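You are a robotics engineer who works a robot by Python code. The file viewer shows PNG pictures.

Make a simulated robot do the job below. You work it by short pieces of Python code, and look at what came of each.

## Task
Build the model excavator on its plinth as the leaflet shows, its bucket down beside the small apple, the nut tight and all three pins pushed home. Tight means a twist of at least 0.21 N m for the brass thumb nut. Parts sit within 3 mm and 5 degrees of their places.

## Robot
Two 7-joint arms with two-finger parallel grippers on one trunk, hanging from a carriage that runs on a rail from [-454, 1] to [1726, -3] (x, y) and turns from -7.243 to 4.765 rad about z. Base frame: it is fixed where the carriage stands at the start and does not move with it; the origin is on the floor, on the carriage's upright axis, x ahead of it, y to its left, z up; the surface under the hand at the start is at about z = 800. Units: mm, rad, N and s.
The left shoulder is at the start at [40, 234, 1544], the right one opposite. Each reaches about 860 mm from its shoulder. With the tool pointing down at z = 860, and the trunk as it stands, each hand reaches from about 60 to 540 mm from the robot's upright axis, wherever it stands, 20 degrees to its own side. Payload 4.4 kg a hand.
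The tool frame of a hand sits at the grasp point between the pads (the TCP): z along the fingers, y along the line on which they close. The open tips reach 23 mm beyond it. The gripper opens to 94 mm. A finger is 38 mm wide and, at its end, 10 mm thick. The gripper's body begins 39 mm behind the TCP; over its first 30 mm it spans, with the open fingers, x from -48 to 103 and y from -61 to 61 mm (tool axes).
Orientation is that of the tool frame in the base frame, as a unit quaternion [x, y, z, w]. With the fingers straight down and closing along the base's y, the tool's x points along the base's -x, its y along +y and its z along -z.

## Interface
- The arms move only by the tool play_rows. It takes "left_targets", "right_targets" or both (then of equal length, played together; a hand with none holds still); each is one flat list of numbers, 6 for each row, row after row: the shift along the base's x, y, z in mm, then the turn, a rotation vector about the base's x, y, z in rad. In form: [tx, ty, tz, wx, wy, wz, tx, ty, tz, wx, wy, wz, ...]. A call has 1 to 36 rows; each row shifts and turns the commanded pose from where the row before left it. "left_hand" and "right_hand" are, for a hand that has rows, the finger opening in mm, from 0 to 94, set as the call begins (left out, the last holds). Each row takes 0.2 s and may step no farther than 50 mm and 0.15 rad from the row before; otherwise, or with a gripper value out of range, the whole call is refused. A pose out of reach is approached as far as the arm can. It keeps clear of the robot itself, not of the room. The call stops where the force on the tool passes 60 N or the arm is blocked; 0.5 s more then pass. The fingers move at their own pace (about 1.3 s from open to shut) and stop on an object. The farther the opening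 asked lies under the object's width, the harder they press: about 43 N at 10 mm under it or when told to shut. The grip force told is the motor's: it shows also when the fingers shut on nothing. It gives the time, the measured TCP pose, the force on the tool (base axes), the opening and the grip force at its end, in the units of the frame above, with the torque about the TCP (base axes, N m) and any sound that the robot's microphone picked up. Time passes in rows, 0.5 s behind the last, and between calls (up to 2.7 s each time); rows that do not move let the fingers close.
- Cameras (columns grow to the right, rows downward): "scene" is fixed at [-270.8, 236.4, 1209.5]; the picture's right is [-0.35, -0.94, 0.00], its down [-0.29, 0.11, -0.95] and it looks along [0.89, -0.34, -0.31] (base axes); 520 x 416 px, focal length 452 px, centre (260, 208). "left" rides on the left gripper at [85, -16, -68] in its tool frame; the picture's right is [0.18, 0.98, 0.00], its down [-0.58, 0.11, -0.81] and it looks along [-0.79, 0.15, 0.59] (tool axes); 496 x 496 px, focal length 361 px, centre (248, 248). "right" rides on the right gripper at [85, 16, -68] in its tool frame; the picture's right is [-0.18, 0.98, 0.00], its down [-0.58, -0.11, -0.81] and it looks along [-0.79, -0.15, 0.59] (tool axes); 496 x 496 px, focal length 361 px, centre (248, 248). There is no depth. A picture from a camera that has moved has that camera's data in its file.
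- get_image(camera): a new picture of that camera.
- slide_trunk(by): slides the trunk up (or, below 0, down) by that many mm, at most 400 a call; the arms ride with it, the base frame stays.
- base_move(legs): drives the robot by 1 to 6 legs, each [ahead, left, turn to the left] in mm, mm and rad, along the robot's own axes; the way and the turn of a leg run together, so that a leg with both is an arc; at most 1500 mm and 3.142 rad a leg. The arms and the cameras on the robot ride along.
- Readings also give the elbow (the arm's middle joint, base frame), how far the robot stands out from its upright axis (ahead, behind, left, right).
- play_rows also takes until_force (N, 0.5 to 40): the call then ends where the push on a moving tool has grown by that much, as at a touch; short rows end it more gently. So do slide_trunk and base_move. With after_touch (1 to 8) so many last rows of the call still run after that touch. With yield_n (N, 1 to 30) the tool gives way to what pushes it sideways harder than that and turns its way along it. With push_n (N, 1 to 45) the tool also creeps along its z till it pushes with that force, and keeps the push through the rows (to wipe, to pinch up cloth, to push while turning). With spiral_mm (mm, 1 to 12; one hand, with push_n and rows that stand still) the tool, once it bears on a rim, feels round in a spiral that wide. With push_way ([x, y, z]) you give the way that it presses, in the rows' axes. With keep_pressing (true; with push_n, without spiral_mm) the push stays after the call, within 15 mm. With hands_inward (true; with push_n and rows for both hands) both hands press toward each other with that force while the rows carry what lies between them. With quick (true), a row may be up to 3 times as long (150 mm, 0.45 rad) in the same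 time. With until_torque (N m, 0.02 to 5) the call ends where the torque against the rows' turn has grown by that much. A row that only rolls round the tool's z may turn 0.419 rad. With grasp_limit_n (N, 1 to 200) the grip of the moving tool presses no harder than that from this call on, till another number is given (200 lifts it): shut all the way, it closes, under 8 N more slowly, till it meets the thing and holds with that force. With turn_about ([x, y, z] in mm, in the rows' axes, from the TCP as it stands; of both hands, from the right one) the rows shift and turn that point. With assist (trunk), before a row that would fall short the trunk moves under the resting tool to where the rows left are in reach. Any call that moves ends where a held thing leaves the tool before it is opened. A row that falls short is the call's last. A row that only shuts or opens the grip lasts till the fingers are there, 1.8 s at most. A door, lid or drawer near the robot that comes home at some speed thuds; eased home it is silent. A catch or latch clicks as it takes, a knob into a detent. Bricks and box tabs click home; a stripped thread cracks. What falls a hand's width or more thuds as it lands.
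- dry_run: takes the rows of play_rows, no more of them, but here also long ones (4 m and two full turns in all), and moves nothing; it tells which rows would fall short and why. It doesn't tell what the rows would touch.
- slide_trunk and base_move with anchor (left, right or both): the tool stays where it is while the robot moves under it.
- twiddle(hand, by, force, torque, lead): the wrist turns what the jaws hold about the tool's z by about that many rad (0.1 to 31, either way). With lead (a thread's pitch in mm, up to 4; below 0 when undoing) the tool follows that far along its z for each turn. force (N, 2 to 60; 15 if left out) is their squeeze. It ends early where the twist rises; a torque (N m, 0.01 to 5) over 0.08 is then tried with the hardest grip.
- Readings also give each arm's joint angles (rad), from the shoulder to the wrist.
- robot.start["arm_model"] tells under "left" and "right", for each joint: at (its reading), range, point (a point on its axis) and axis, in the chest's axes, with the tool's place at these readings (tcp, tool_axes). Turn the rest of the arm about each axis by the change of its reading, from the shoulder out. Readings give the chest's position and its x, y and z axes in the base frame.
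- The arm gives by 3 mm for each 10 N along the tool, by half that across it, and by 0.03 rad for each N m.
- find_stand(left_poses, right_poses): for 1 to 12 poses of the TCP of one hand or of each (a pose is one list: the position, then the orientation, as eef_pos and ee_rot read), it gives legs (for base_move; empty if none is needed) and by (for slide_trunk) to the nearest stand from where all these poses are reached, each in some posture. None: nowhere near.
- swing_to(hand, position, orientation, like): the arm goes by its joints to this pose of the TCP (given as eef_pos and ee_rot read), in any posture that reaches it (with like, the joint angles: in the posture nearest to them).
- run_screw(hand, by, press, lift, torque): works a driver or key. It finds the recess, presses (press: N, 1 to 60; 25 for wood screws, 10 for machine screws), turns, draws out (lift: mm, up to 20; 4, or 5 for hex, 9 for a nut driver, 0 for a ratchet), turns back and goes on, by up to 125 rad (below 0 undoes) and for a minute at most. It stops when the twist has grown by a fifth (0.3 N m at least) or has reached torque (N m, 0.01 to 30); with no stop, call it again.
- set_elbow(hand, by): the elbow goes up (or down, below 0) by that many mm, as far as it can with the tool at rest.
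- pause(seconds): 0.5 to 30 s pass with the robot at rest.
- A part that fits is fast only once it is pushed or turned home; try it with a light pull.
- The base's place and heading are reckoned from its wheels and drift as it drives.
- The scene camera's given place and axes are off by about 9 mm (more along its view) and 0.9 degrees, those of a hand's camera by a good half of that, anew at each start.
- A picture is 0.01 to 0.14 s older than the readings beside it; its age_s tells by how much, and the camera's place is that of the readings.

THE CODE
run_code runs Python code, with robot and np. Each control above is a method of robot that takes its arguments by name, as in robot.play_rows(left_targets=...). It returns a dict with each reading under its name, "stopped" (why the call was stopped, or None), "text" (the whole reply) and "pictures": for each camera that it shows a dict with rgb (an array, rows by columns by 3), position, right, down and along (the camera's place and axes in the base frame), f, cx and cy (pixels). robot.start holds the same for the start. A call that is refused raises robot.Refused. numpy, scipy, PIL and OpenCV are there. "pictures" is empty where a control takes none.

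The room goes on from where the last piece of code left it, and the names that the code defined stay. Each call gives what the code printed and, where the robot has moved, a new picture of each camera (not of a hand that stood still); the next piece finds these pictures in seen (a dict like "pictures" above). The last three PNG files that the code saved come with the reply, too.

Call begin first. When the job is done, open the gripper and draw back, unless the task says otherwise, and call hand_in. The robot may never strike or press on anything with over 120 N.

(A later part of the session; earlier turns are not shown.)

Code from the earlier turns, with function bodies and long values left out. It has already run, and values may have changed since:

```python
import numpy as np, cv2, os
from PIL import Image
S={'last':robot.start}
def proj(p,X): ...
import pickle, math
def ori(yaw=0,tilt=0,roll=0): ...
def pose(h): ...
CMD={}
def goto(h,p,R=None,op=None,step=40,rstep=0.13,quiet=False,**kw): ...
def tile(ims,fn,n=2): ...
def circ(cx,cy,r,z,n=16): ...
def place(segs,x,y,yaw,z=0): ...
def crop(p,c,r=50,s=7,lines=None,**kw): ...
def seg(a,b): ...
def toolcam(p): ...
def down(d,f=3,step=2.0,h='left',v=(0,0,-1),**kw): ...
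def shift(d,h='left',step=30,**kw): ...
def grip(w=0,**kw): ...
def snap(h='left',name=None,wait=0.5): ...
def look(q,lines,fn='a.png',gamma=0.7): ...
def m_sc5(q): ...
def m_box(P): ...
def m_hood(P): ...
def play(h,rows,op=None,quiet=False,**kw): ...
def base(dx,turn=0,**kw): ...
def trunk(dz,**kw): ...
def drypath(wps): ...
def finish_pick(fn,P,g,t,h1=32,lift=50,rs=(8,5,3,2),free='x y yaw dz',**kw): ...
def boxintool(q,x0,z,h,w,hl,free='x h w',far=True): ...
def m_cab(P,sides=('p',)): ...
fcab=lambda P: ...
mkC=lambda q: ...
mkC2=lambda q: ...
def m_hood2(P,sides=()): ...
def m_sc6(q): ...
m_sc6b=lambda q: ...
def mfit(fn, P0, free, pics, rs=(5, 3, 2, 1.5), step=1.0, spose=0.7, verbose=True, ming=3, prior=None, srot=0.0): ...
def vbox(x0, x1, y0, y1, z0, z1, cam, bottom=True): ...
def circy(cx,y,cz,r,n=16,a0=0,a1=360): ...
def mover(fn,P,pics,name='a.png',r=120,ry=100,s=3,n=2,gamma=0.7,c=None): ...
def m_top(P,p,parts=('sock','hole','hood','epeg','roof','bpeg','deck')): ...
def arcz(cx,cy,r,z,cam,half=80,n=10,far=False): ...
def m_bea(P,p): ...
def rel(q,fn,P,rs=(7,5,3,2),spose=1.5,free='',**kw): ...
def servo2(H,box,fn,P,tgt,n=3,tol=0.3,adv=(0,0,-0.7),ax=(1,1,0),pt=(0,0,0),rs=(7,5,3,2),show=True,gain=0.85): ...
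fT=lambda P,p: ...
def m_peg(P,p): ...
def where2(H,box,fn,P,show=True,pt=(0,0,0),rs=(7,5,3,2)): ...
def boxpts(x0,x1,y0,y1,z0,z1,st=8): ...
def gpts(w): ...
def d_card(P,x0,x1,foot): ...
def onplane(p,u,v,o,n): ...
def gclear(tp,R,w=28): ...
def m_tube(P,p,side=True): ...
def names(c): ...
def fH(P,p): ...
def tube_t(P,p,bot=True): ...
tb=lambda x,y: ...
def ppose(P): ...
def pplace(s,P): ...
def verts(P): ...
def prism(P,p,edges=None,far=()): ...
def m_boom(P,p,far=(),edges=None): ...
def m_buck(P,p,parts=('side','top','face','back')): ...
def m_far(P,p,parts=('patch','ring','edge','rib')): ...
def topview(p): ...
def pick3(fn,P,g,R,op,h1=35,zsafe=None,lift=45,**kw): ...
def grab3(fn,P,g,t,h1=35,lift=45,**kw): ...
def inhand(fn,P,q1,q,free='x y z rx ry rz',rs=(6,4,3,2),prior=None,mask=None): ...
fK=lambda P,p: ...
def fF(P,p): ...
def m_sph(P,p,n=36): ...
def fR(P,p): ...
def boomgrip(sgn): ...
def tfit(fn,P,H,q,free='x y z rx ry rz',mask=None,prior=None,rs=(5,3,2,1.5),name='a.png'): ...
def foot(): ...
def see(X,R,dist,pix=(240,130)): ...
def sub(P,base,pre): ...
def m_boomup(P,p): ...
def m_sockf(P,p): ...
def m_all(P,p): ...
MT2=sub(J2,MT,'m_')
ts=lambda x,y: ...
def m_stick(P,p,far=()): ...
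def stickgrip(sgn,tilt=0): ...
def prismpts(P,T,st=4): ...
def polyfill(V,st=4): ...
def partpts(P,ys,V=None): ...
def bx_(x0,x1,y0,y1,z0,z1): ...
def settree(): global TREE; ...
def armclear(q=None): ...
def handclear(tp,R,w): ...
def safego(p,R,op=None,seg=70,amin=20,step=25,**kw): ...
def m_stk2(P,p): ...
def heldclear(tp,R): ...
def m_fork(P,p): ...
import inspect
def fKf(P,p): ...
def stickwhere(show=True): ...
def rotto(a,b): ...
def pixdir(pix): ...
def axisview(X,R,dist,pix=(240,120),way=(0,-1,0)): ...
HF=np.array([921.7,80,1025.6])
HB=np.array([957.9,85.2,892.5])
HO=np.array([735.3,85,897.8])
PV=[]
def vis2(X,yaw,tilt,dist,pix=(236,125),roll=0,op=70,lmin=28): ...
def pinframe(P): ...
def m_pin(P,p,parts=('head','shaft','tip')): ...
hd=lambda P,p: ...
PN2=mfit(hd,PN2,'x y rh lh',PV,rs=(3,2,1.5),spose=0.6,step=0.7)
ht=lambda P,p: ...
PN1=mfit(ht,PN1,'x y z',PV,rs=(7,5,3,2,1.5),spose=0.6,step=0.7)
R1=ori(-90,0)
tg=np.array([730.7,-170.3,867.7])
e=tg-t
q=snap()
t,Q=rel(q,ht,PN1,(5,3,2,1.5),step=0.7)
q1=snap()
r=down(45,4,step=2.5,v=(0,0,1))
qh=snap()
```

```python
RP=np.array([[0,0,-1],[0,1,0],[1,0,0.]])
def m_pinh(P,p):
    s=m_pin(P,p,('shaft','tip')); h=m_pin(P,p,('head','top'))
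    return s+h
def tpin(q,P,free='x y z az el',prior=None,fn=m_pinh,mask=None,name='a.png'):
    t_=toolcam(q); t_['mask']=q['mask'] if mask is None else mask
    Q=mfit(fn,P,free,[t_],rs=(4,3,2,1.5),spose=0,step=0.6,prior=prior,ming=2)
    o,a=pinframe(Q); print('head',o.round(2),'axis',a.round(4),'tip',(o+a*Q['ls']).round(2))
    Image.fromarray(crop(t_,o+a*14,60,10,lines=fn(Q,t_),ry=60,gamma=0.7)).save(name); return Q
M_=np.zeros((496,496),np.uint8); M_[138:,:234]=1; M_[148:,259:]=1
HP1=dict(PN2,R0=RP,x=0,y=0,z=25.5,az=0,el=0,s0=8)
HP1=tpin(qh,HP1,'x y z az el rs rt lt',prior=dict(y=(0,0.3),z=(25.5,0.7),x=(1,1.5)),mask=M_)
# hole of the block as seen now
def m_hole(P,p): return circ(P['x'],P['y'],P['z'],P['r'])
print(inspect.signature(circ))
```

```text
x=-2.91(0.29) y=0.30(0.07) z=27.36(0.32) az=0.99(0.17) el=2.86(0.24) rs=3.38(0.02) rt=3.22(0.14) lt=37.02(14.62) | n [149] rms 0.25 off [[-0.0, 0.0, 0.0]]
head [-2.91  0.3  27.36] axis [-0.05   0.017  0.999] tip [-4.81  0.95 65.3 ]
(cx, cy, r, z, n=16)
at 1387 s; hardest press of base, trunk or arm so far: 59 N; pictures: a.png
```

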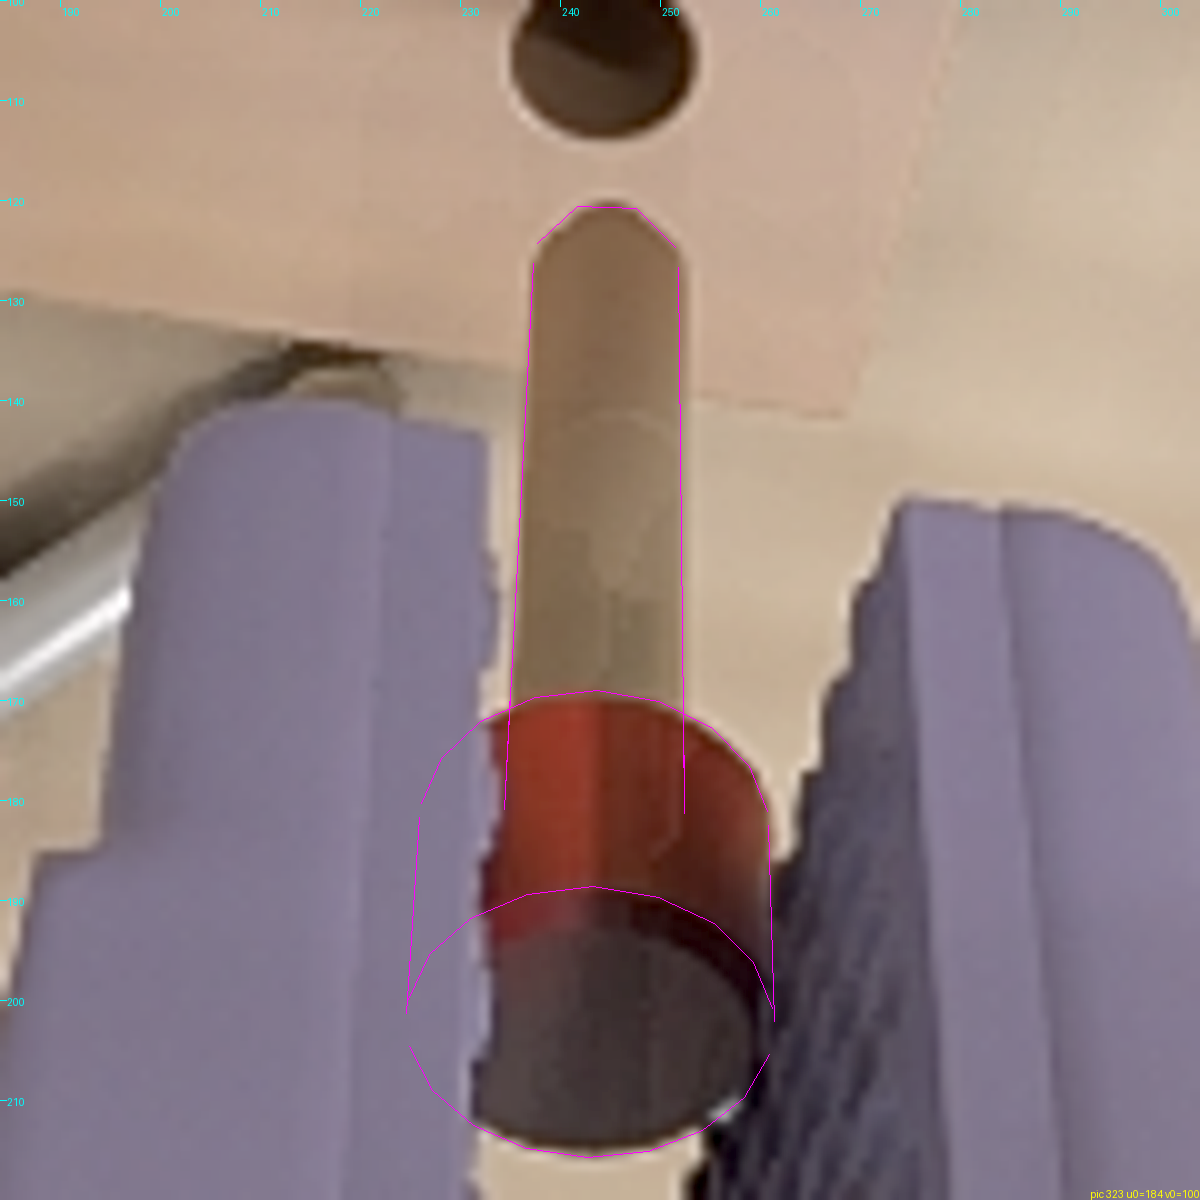

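```python
def m_holes(P,p):
    s=[]
    for k in(-1,0,1): s+=list(circ(P['x']+k*P['d'],P['y']+k*P['dy'],P['r'],P['z']))
    return s
BH=mfit(lambda P,p:m_holes(P,p)[:32],dict(x=696.5,y=-171,z=834,d=36,dy=0,r=4.2),'x y z d dy r',PV,rs=(5,3,2,1.5),spose=0.6,step=0.7)
Q=mfit(m_holes,BH,'',[qh],rs=(6,4,3,2),spose=2.5,step=0.7)
h3=np.array([BH['x']+BH['d'],BH['y']+BH['dy'],BH['z']])+Q['_off'][0]
print('hole in tool',qh['TR'].T@(h3-qh['TP']))
HP1=dict(PN2,R0=RP,x=-1,y=0,z=26,az=0,el=0,s0=10,rt=1.5,lt=3.5)
def m_pinh(P,p):
    return m_pin(P,p,('shaft','tip','under','top'))+m_pin(P,p,('head',))[:2]
HP1=tpin(qh,HP1,'x y z az el rs',prior=dict(y=(0,0.3),z=(25.7,0.4)),mask=M_,fn=m_pinh)
```

```text
x=696.10(0.37) y=-171.13(0.60) z=835.70(1.23) d=35.37(0.28) dy=-0.10(0.04) r=4.19(0.04) | n [64, 57, 64] rms 0.12 off [[0.4, 0.2, 0.2], [-0.2, -0.4, -0.1], [-0.2, 0.1, -0.1]]
 | n [96] rms 0.12 off [[0.2, 0.7, -0.3]]
hole in tool [-2.68   0.365 78.038]
x=-2.18(0.26) y=0.13(0.07) z=26.76(0.29) az=0.79(0.11) el=-0.69(0.17) rs=3.31(0.02) | n [137] rms 0.23 off [[-0.0, 0.0, 0.0]]
head [-2.18  0.13 26.76] axis [0.012 0.014 1.   ] tip [-1.72  0.65 64.76]
at 1387 s; hardest press of base, trunk or arm so far: 59 N; pictures: a.png
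```

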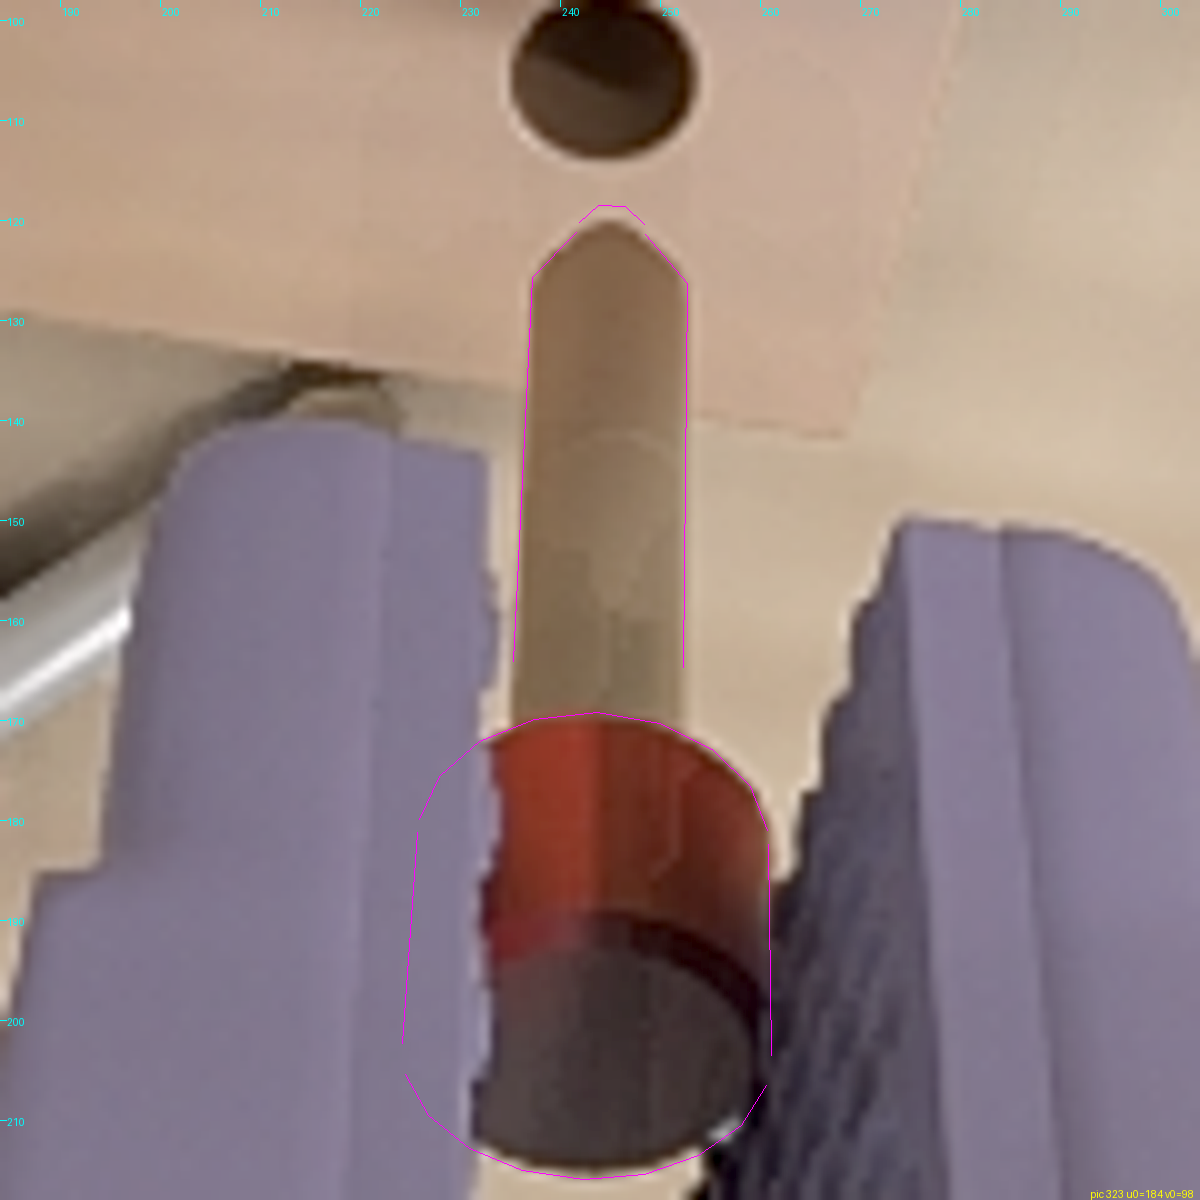

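```python
HPo,HPa=np.array([-2.2,0.15,26.5]),np.array([0,0.01,1.]); HPa/=np.linalg.norm(HPa)
def Rins(phi):
    x=np.array([math.cos(math.radians(phi)),0,math.sin(math.radians(phi))]); z=np.array([0,-1.,0]); return np.c_[x,np.cross(z,x),z]
safego([700,-150,990],R1)
safego([600,-60,1040],ori(-90,0))
safego([540,80,1080],ori(-60,0))
safego([540,230,1060],ori(-20,0))
print(CMD['left'][0])
for phi in(180,135,90):
    R=Rins(phi); print(phi,handclear(HO-R@HPo,R,12),handclear(HB-R@HPo,R,12),handclear(HF-R@HPo,R,12))
```

```text
at [ 700. -150.  990.] hand 72.0 arm [172, 138] q [0.995, -0.106, -1.436, 1.293, 0.967, -1.583, -0.211]
at [ 600.  -60. 1040.] hand 102.9 arm [218, 182] q [0.983, 0.162, -1.463, 1.922, 1.019, -1.759, 0.106]
at [ 540.   80. 1080.] hand 100.3 arm [346, 264] q [1.031, 0.543, -1.485, 2.403, 1.103, -1.768, 0.742]
at [ 540.  230. 1060.] hand 139.2 arm [471, 295] q [0.88, 1.068, -1.375, 2.505, 1.044, -1.578, 1.049]
[ 540.  230. 1060.]
180 (np.float64(1.2), np.float64(37.0)) (np.float64(1.4), np.float64(37.1)) (np.float64(4.3), np.float64(66.2))
135 (np.float64(0.6), np.float64(37.0)) (np.float64(1.5), np.float64(35.8)) (np.float64(4.2), np.float64(66.2))
90 (np.float64(1.6), np.float64(41.1)) (np.float64(1.6), np.float64(51.5)) (np.float64(4.3), np.float64(66.1))
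at 1398 s; hardest press of base, trunk or arm so far: 59 N; pictures: scene, left
```

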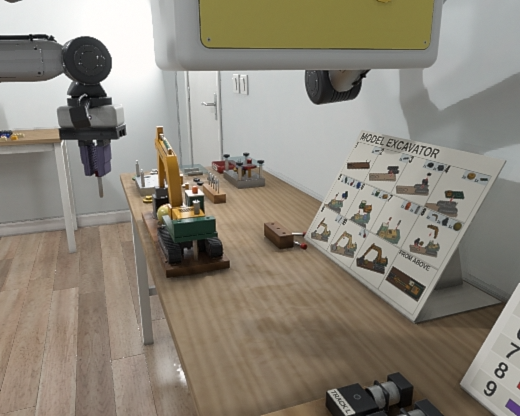

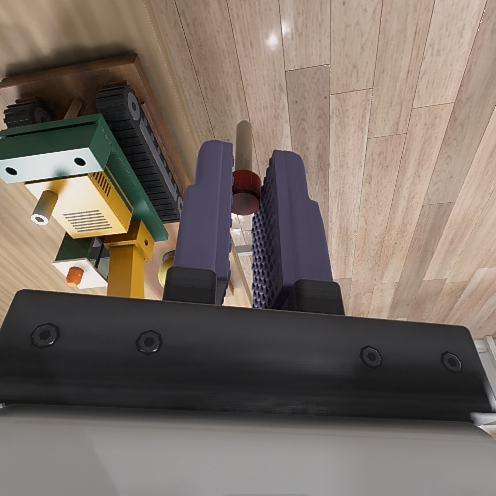

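```python
def pinR(R,a): return rotto(R@a,(0,-1,0))@R
RI=pinR(Rins(180),HPa); tipT=HPo+HPa*38
t30=HO+[0,30,0]-RI@tipT; print(t30)
wps=[(np.array([700,230,1000.]),ori(0,0,0)),(np.array([t30[0],215,950]),RI),(t30,RI),(t30-[0,68,0],RI)]
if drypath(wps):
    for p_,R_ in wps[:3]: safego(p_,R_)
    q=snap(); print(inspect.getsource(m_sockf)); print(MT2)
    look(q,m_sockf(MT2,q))
```

```text
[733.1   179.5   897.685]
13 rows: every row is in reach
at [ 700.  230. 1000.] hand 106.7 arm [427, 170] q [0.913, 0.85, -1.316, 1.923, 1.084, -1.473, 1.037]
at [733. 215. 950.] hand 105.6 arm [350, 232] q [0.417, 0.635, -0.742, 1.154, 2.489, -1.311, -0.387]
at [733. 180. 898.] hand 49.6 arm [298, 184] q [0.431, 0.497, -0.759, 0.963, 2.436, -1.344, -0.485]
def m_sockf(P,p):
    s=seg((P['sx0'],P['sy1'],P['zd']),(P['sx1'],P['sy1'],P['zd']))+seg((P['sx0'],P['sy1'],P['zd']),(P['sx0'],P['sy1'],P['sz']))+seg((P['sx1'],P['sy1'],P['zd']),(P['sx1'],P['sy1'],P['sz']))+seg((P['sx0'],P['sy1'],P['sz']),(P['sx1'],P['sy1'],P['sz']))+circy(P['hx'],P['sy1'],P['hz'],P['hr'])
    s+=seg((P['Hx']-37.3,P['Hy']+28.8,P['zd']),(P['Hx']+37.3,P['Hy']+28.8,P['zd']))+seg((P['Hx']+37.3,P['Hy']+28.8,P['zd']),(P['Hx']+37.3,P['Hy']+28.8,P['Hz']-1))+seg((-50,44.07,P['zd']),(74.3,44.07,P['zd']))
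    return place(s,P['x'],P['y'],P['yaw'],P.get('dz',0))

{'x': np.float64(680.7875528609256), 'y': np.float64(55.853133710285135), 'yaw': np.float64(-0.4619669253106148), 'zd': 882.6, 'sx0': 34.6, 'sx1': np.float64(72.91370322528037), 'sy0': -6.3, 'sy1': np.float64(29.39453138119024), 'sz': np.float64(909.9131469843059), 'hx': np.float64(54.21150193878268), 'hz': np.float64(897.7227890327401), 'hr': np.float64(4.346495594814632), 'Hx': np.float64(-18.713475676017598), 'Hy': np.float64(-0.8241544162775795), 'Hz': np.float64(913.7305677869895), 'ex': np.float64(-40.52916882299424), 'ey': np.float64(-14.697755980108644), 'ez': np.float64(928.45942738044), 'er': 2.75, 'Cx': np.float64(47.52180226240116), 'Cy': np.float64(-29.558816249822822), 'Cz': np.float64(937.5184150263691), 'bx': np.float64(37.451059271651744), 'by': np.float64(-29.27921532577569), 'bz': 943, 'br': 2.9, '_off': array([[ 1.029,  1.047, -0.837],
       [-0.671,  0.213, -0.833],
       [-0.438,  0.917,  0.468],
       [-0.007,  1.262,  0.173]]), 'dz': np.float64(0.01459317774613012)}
at 1407 s; hardest press of base, trunk or arm so far: 59 N; pictures: scene, left, a.png
```

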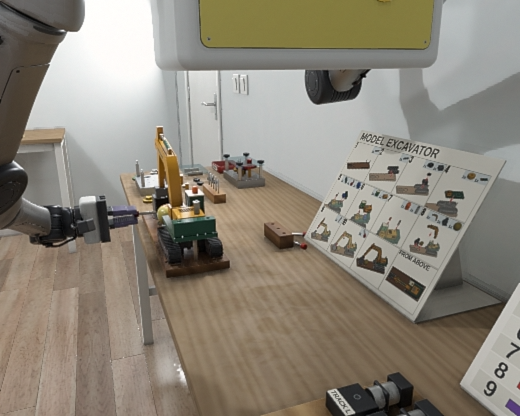

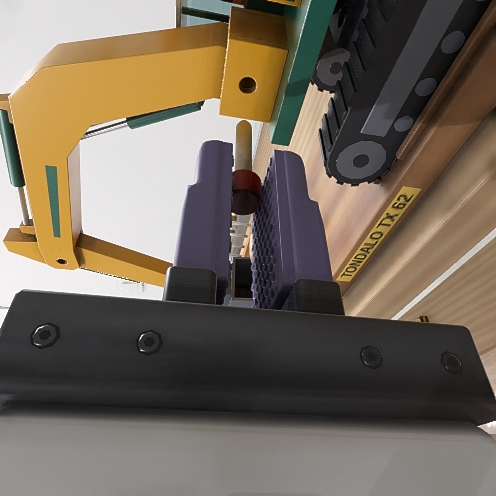

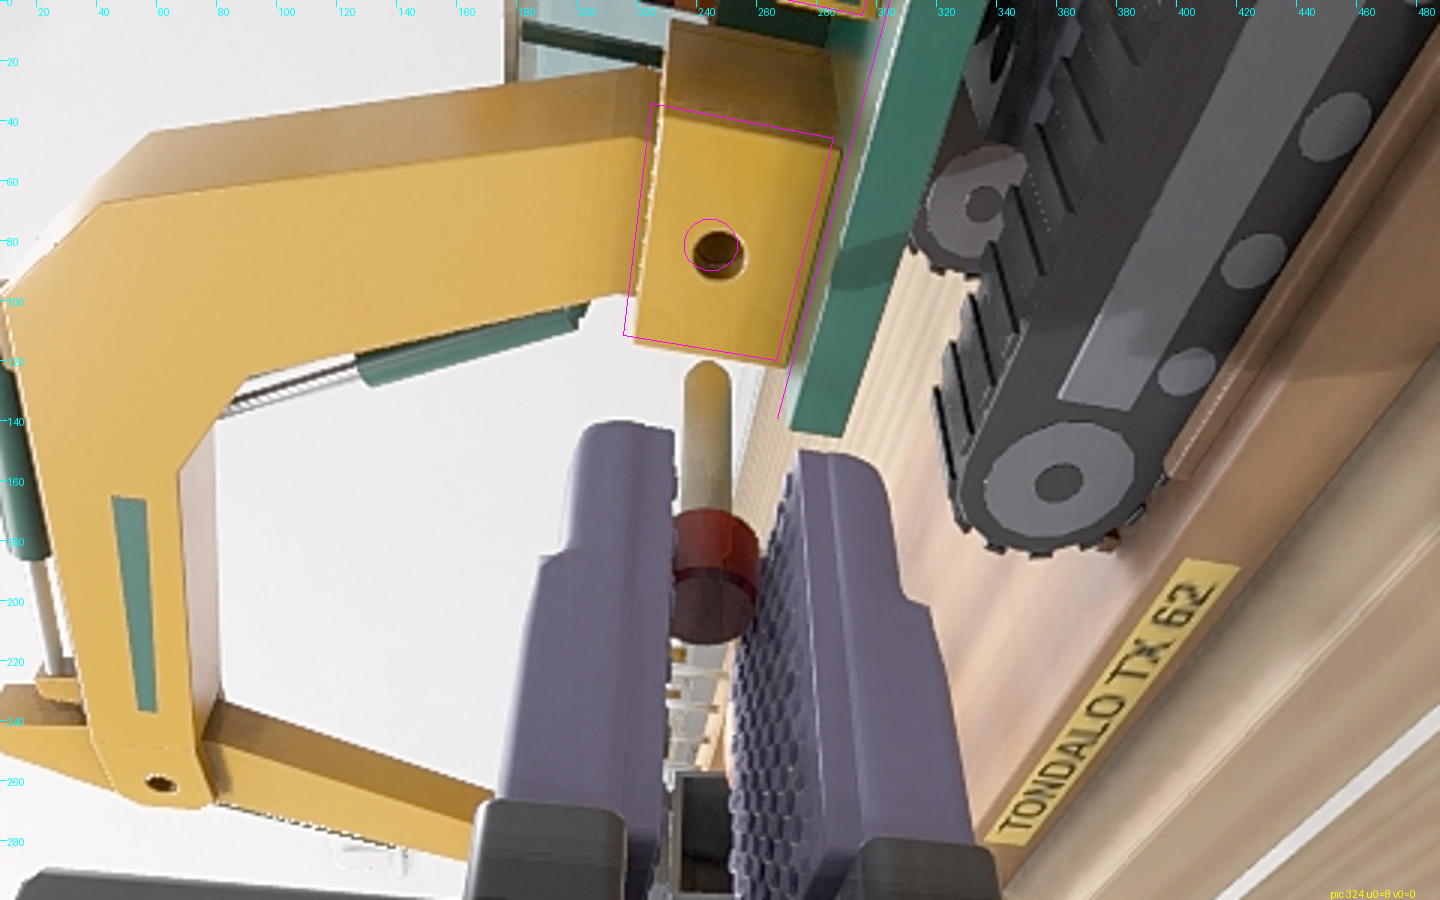

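```python
def f_foot(P,p):
    s=seg((P['sx0'],P['sy1'],P['zd']+3),(P['sx0'],P['sy1'],P['sz']))+seg((P['sx1'],P['sy1'],P['zd']+3),(P['sx1'],P['sy1'],P['sz']))+seg((P['sx0'],P['sy1'],P['sz']),(P['sx1'],P['sy1'],P['sz']))+circy(P['hx'],P['sy1'],P['hz'],4.2)
    return place(s,P['x'],P['y'],P['yaw'],P.get('dz',0))
HO=np.array(place([np.array([[MT2['hx'],MT2['sy1'],MT2['hz']]]*2)],MT2['x'],MT2['y'],MT2['yaw'],0))[0][0]; print(HO)
def pinmask(q,o,a,pad=3):
    t_=toolcam(q); M=np.zeros((496,496),np.uint8); e1=np.cross(a,[0,1,0]); e1/=np.linalg.norm(e1); e2=np.cross(a,e1); A=np.linspace(0,6.28,16)[:,None]; C=np.cos(A)*e1+np.sin(A)*e2
    for (t0,r0),(t1,r1) in[((-11,6.6),(0,6.6)),((0,3.5),(35,3.5)),((34,3.5),(38,1.5))]:
        cv2.fillConvexPoly(M,cv2.convexHull(proj(t_,np.r_[o+a*t0+r0*C,o+a*t1+r1*C]).astype(np.int32)),1)
    q['mask']=q['mask']|cv2.dilate(M,np.ones((2*pad+1,2*pad+1),np.uint8))
def pinwhere(fn,P,H,rs=(7,5,3,2),show=True,o=None,a=None,spose=1.5):
    o=HPo if o is None else o; a=HPa if a is None else a
    q=snap(); pinmask(q,o,a,2); t,Q=rel(q,fn,P,rs,spose=spose,step=0.7); tip=t+q['TR']@(o+a*38)-H; hd_=t+q['TR']@o-H
    print('tip',tip.round(2),'head',hd_.round(2),'off',Q['_off'][0].round(1),'F',S['last']['left_mean force'],'T',S['last']['left_torque'])
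    if show: Image.fromarray(crop(q,H+Q['_off'][0],90,8,lines=np.array(fn(Q,q))+Q['_off'][0],ry=60,gamma=0.7)).save('a.png')
    return q,tip,hd_
q,tip,_=pinwhere(f_foot,MT2,HO)
shift(np.array([0,14,0])-tip,step=5,quiet=True)
q,tip,_=pinwhere(f_foot,MT2,HO)
shift(np.array([0,5,0])-tip,step=3,quiet=True,until_force=2)
q,tip,_=pinwhere(f_foot,MT2,HO)
```

```text
[735.234  84.81  897.723]
tip [-0.04 31.02  1.12] head [-0.14 69.02  1.28] off [ 1.1  0.4 -1.4] F [-0.36, -0.31, -0.18] T [0.0, 0.03, -0.02]
tip [ 0.82 12.35 -0.16] head [ 0.73 50.34  0.06] off [-0.4  1.7 -0.4] F [-0.24, -0.37, 0.3] T [-0.01, 0.01, 0.0]
tip [-0.39  5.82 -0.32] head [-0.47 43.82 -0.15] off [-0.5  0.6 -0.2] F [-0.05, 0.0, -0.21] T [0.02, 0.0, -0.03]
at 1411 s; hardest press of base, trunk or arm so far: 59 N; pictures: scene, left, a.png
```

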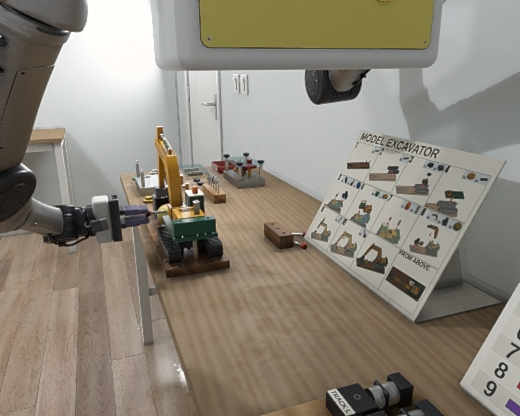

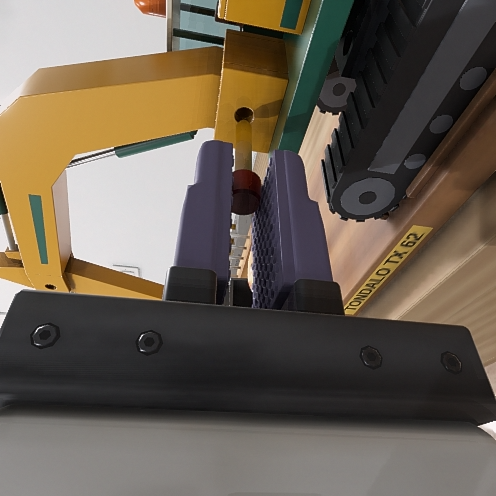

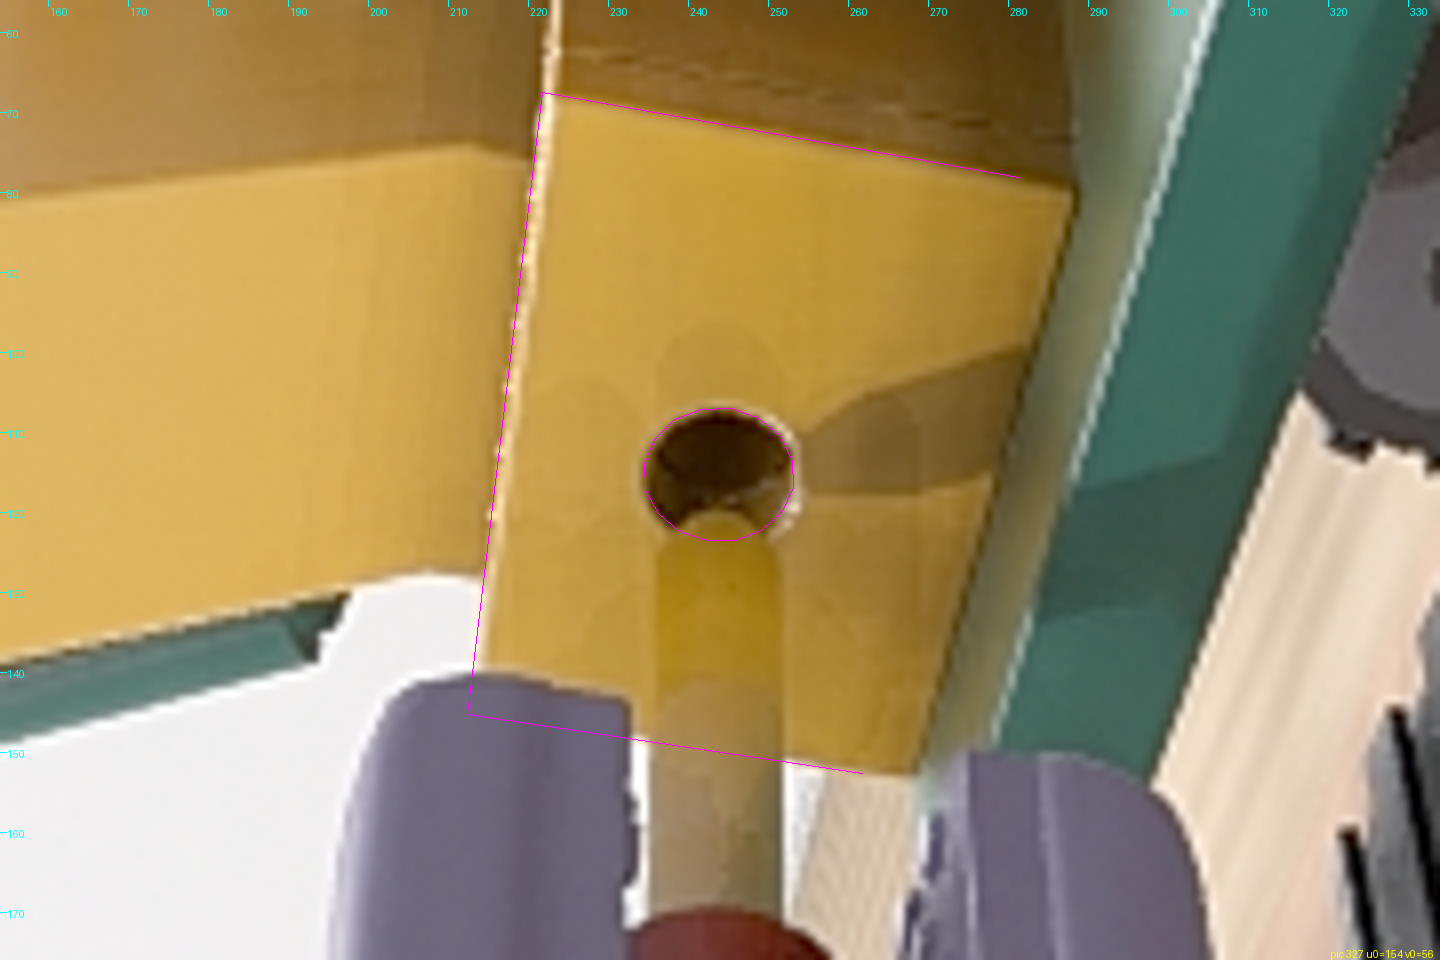

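```python
play('left',[[0.1,-0.5,0.2,0,0,0]],quiet=True)
r=down(20,2.5,step=0.7,v=(-0.008,-1,0)); print(r['stopped'])
q,tip,_=pinwhere(f_foot,MT2,HO)
```

```text
left p [731.6 135.6 897.8] yaw -165.8 z [ 0.004 -1.     0.006] F [-0.6, 0.3, -0.5] T [0.04, -0.01, 0.01] w 12.0 gf 43.2 | stop: None 
None
tip [ -0.94 -14.14  -0.03] head [-1.01 23.86  0.12] off [ 0.3  0.2 -0.1] F [0.66, 0.04, -0.39] T [0.01, -0.02, 0.05]
at 1418 s; hardest press of base, trunk or arm so far: 59 N; pictures: scene, left, a.png
```

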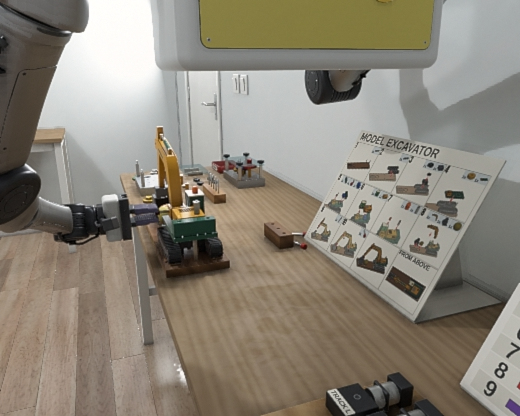

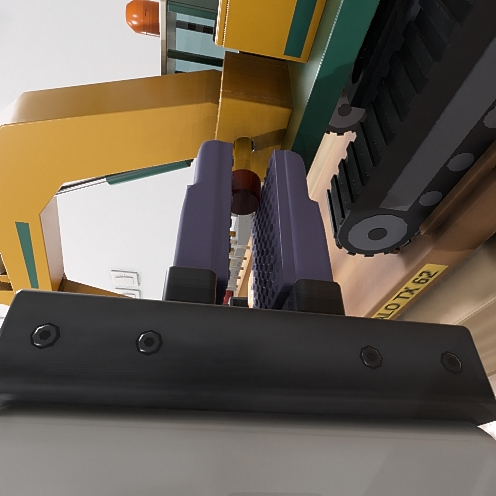

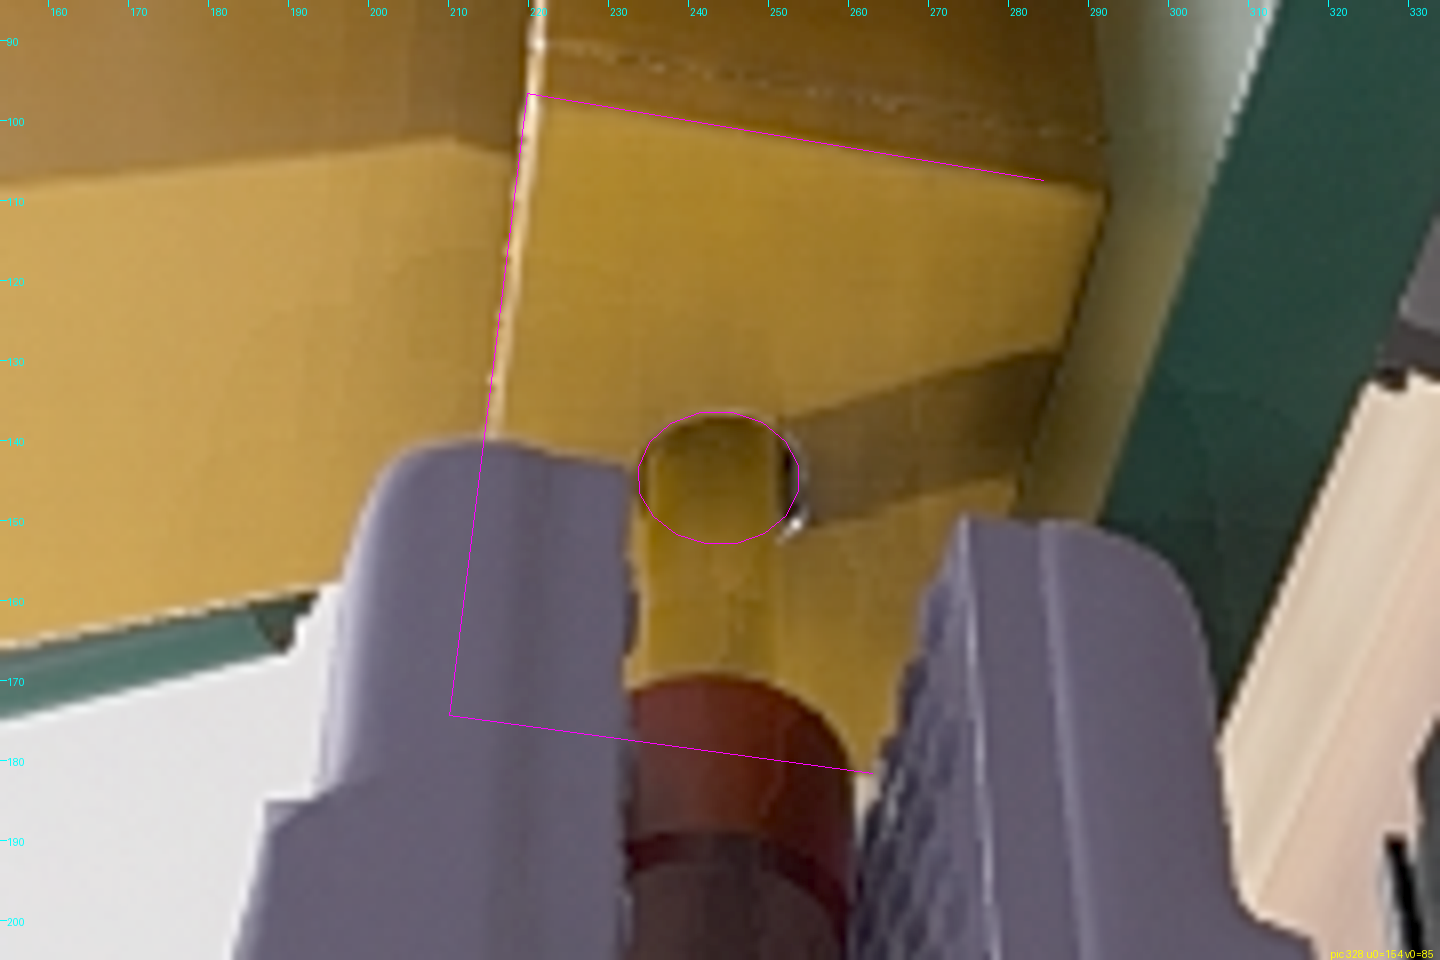

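```python
play('left',[[0.6,-0.5,0,0,0,0]],quiet=True)
r=down(8.5,2.5,step=0.7,v=(-0.008,-1,0)); print(r['stopped'])
q,tip,hd_=pinwhere(f_foot,MT2,HO); print(pose('left')[0])
```

```text
left p [732.3 124.6 897.1] yaw -153.4 z [-0.    -1.     0.006] F [-0.6, -0.1, -0.3] T [-0.01, 0.0, -0.06] w 12.0 gf 43.2 | stop: None 
None
tip [ -0.06 -24.44  -0.07] head [-0.09 13.56  0.14] off [-0.2 -0.1 -0.6] F [-1.6, -0.02, -0.27] T [-0.02, 0.01, -0.06]
[732.3 124.4 897.1]
at 1422 s; hardest press of base, trunk or arm so far: 59 N; pictures: scene, left, a.png
```

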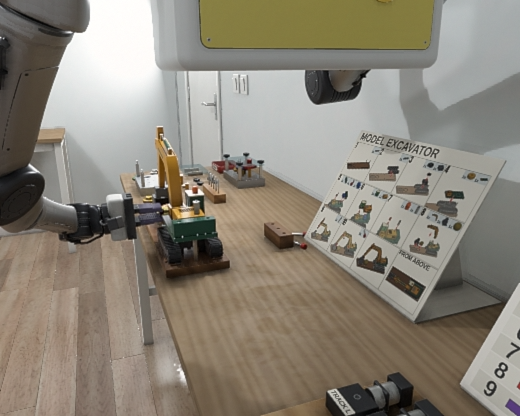

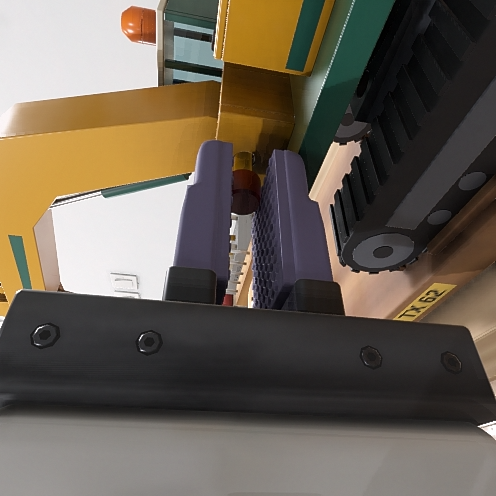

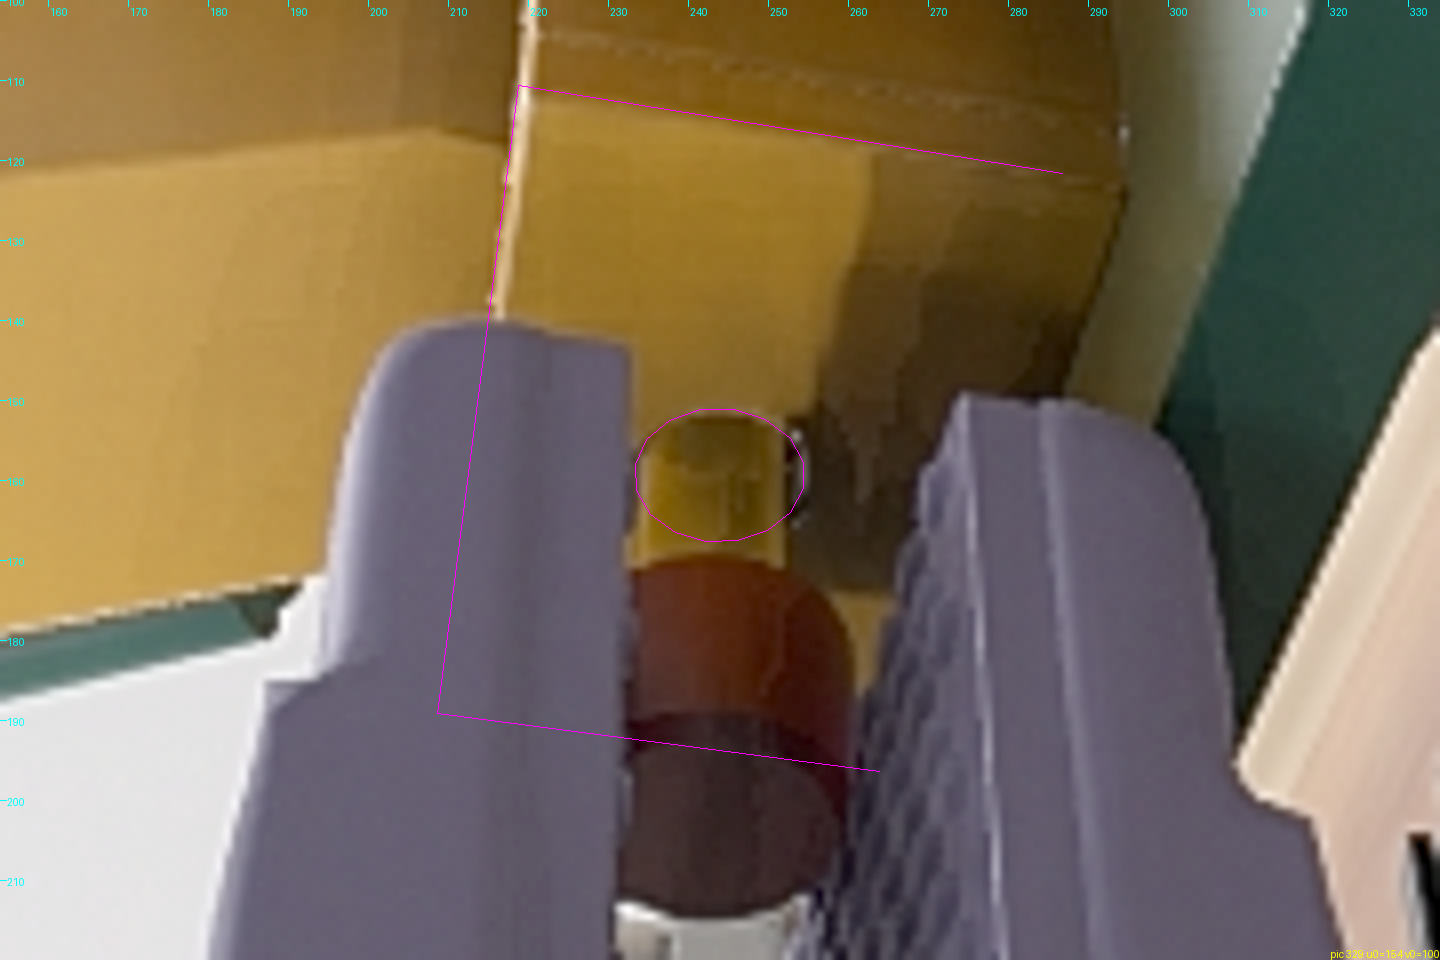

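```python
play('left',[[-0.3,0.3,0,0,0,0]],quiet=True)
grip(21); 
shift([0,18,0],step=4,quiet=True)
q=snap(); Image.fromarray(crop(q,(244,150),90,8,ry=60,gamma=0.7)).save('a.png')
PF=dict(PN2,x=HO[0],y=HO[1]+13.5,z=HO[2],az=-90,el=0)
t,Q=rel(q,f_foot,MT2,step=0.7)
q2=dict(q,position=q['position']-Q['_off'][0])
PF=mfit(ht,PF,'y z',[q2],spose=0,rs=(5,3,2),step=0.7); print(np.array([PF['x'],PF['y'],PF['z']])-HO)
grip(0); print(pose('left')[0])
```

```text
left p [732.3 124.4 897. ] yaw -143.1 z [ 0.001 -1.     0.006] F [0.4, -0.8, -0.2] T [-0.02, 0.0, -0.01] w 21.0 gf 0.0 | stop: None 
y=96.70(0.05) z=895.69(0.04) | n [94] rms 0.40 off [[-0.0, -0.0, -0.0]]
[ 0.    11.889 -2.036]
left p [733.1 143.7 897.7] yaw -143.1 z [ 0.001 -1.     0.006] F [0.1, 0.3, 0.1] T [-0.01, -0.02, 0.02] w 0.1 gf 33.4 | stop: None 
[733.1 143.7 897.7]
at 1426 s; hardest press of base, trunk or arm so far: 59 N; pictures: scene, left, a.png
```

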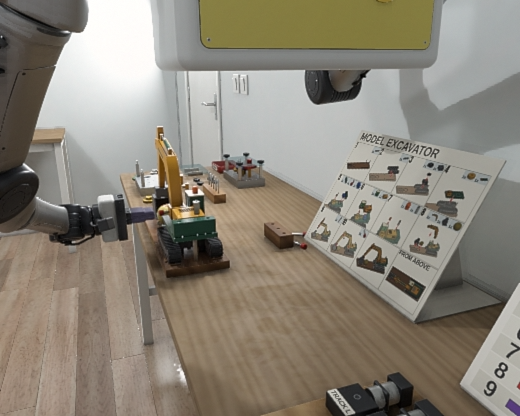

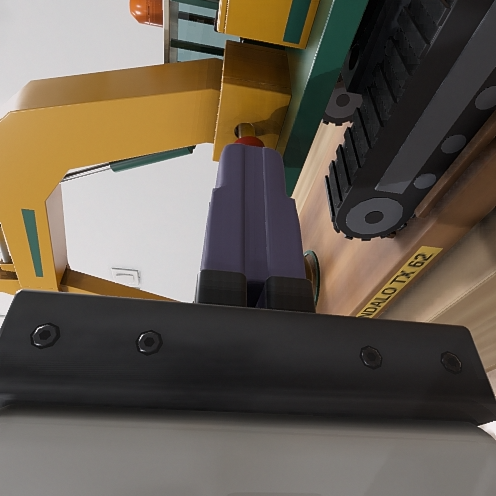

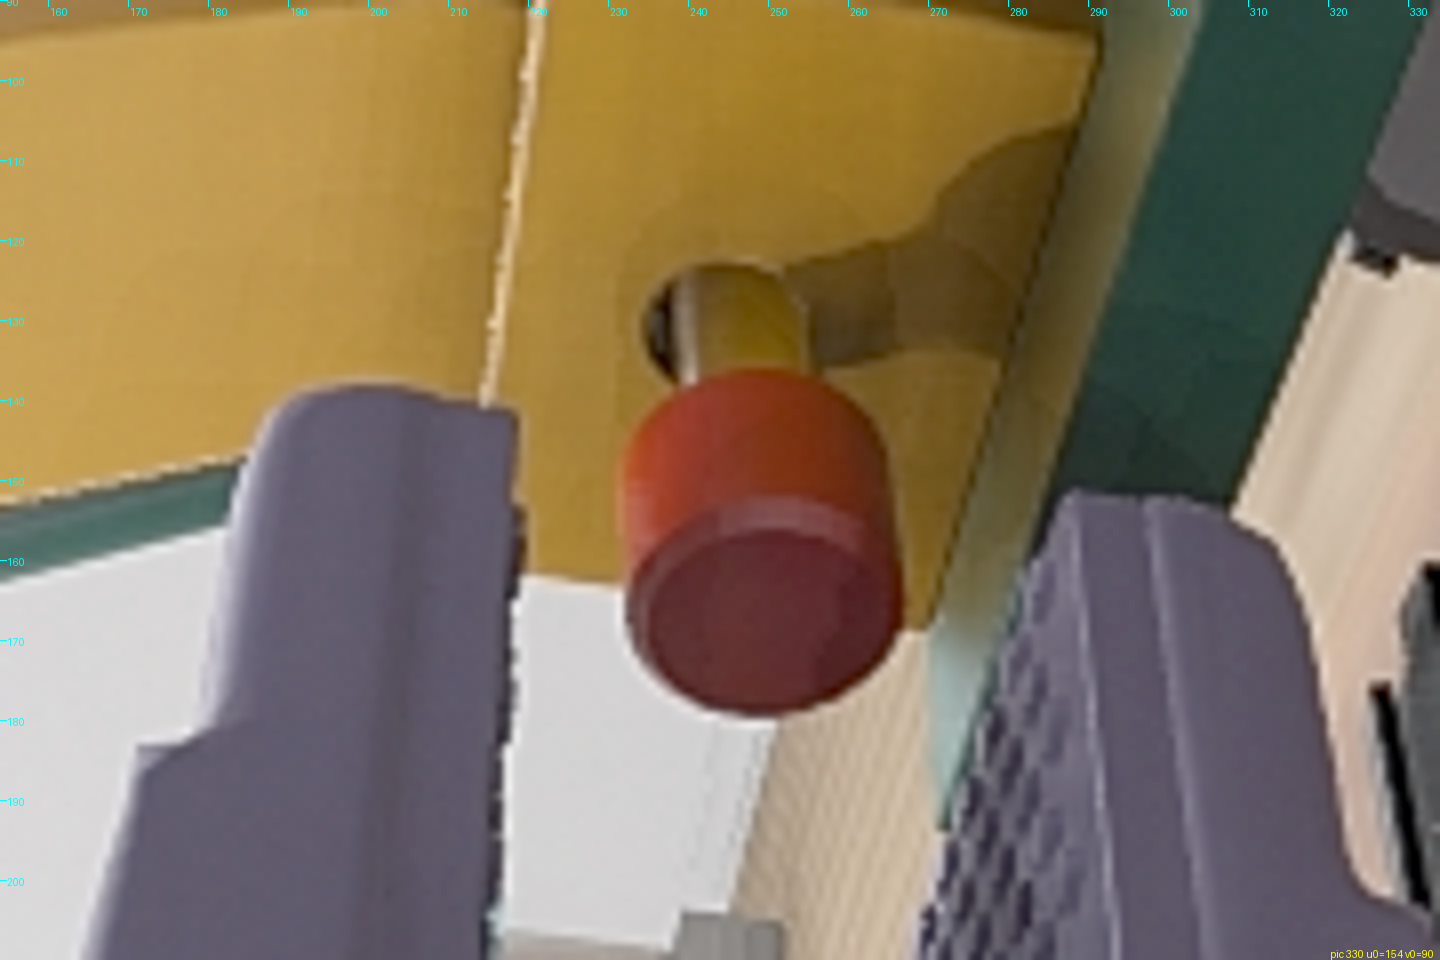

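```python
goto('left',[HO[0]+9,134.5,HO[2]-0.5],step=4,quiet=True)
v=np.array([0,-1,0.09]); v/=np.linalg.norm(v)
r=down(20,3,step=0.6,v=v); print(r['stopped']); print([l for l in r['text'].split('\n') if 'sound' in l.lower() or 'click' in l.lower()])
q=snap(); print(q['TP'],CMD['left'][0],S['last']['left_mean force'])
Image.fromarray(crop(q,(244,150),90,8,ry=60,gamma=0.7)).save('a.png')
```

```text
left p [744.  119.7 901.1] yaw -153.4 z [-0.    -1.     0.006] F [0.3, 0.0, 0.1] T [0.03, 0.0, 0.0] w 0.1 gf 33.0 | stop: stopped in row 29 (left hand): the force on the tool changed by as much as was asked; the commanded pose now lies on the row's line, as far along as the tool got 
   !! ["stopped in row 29 (left hand): the force on the tool changed by as much as was asked; the commanded pose now lies on the row's line, as far along as the tool got"]
stopped in row 29 (left hand): the force on the tool changed by as much as was asked; the commanded pose now lies on the row's line, as far along as the tool got
[]
[745.157 118.944 900.999] [744.  119.7 901.1] [-0.13, 0.23, -0.25]
at 1434 s; hardest press of base, trunk or arm so far: 59 N; pictures: scene, left, a.png
```

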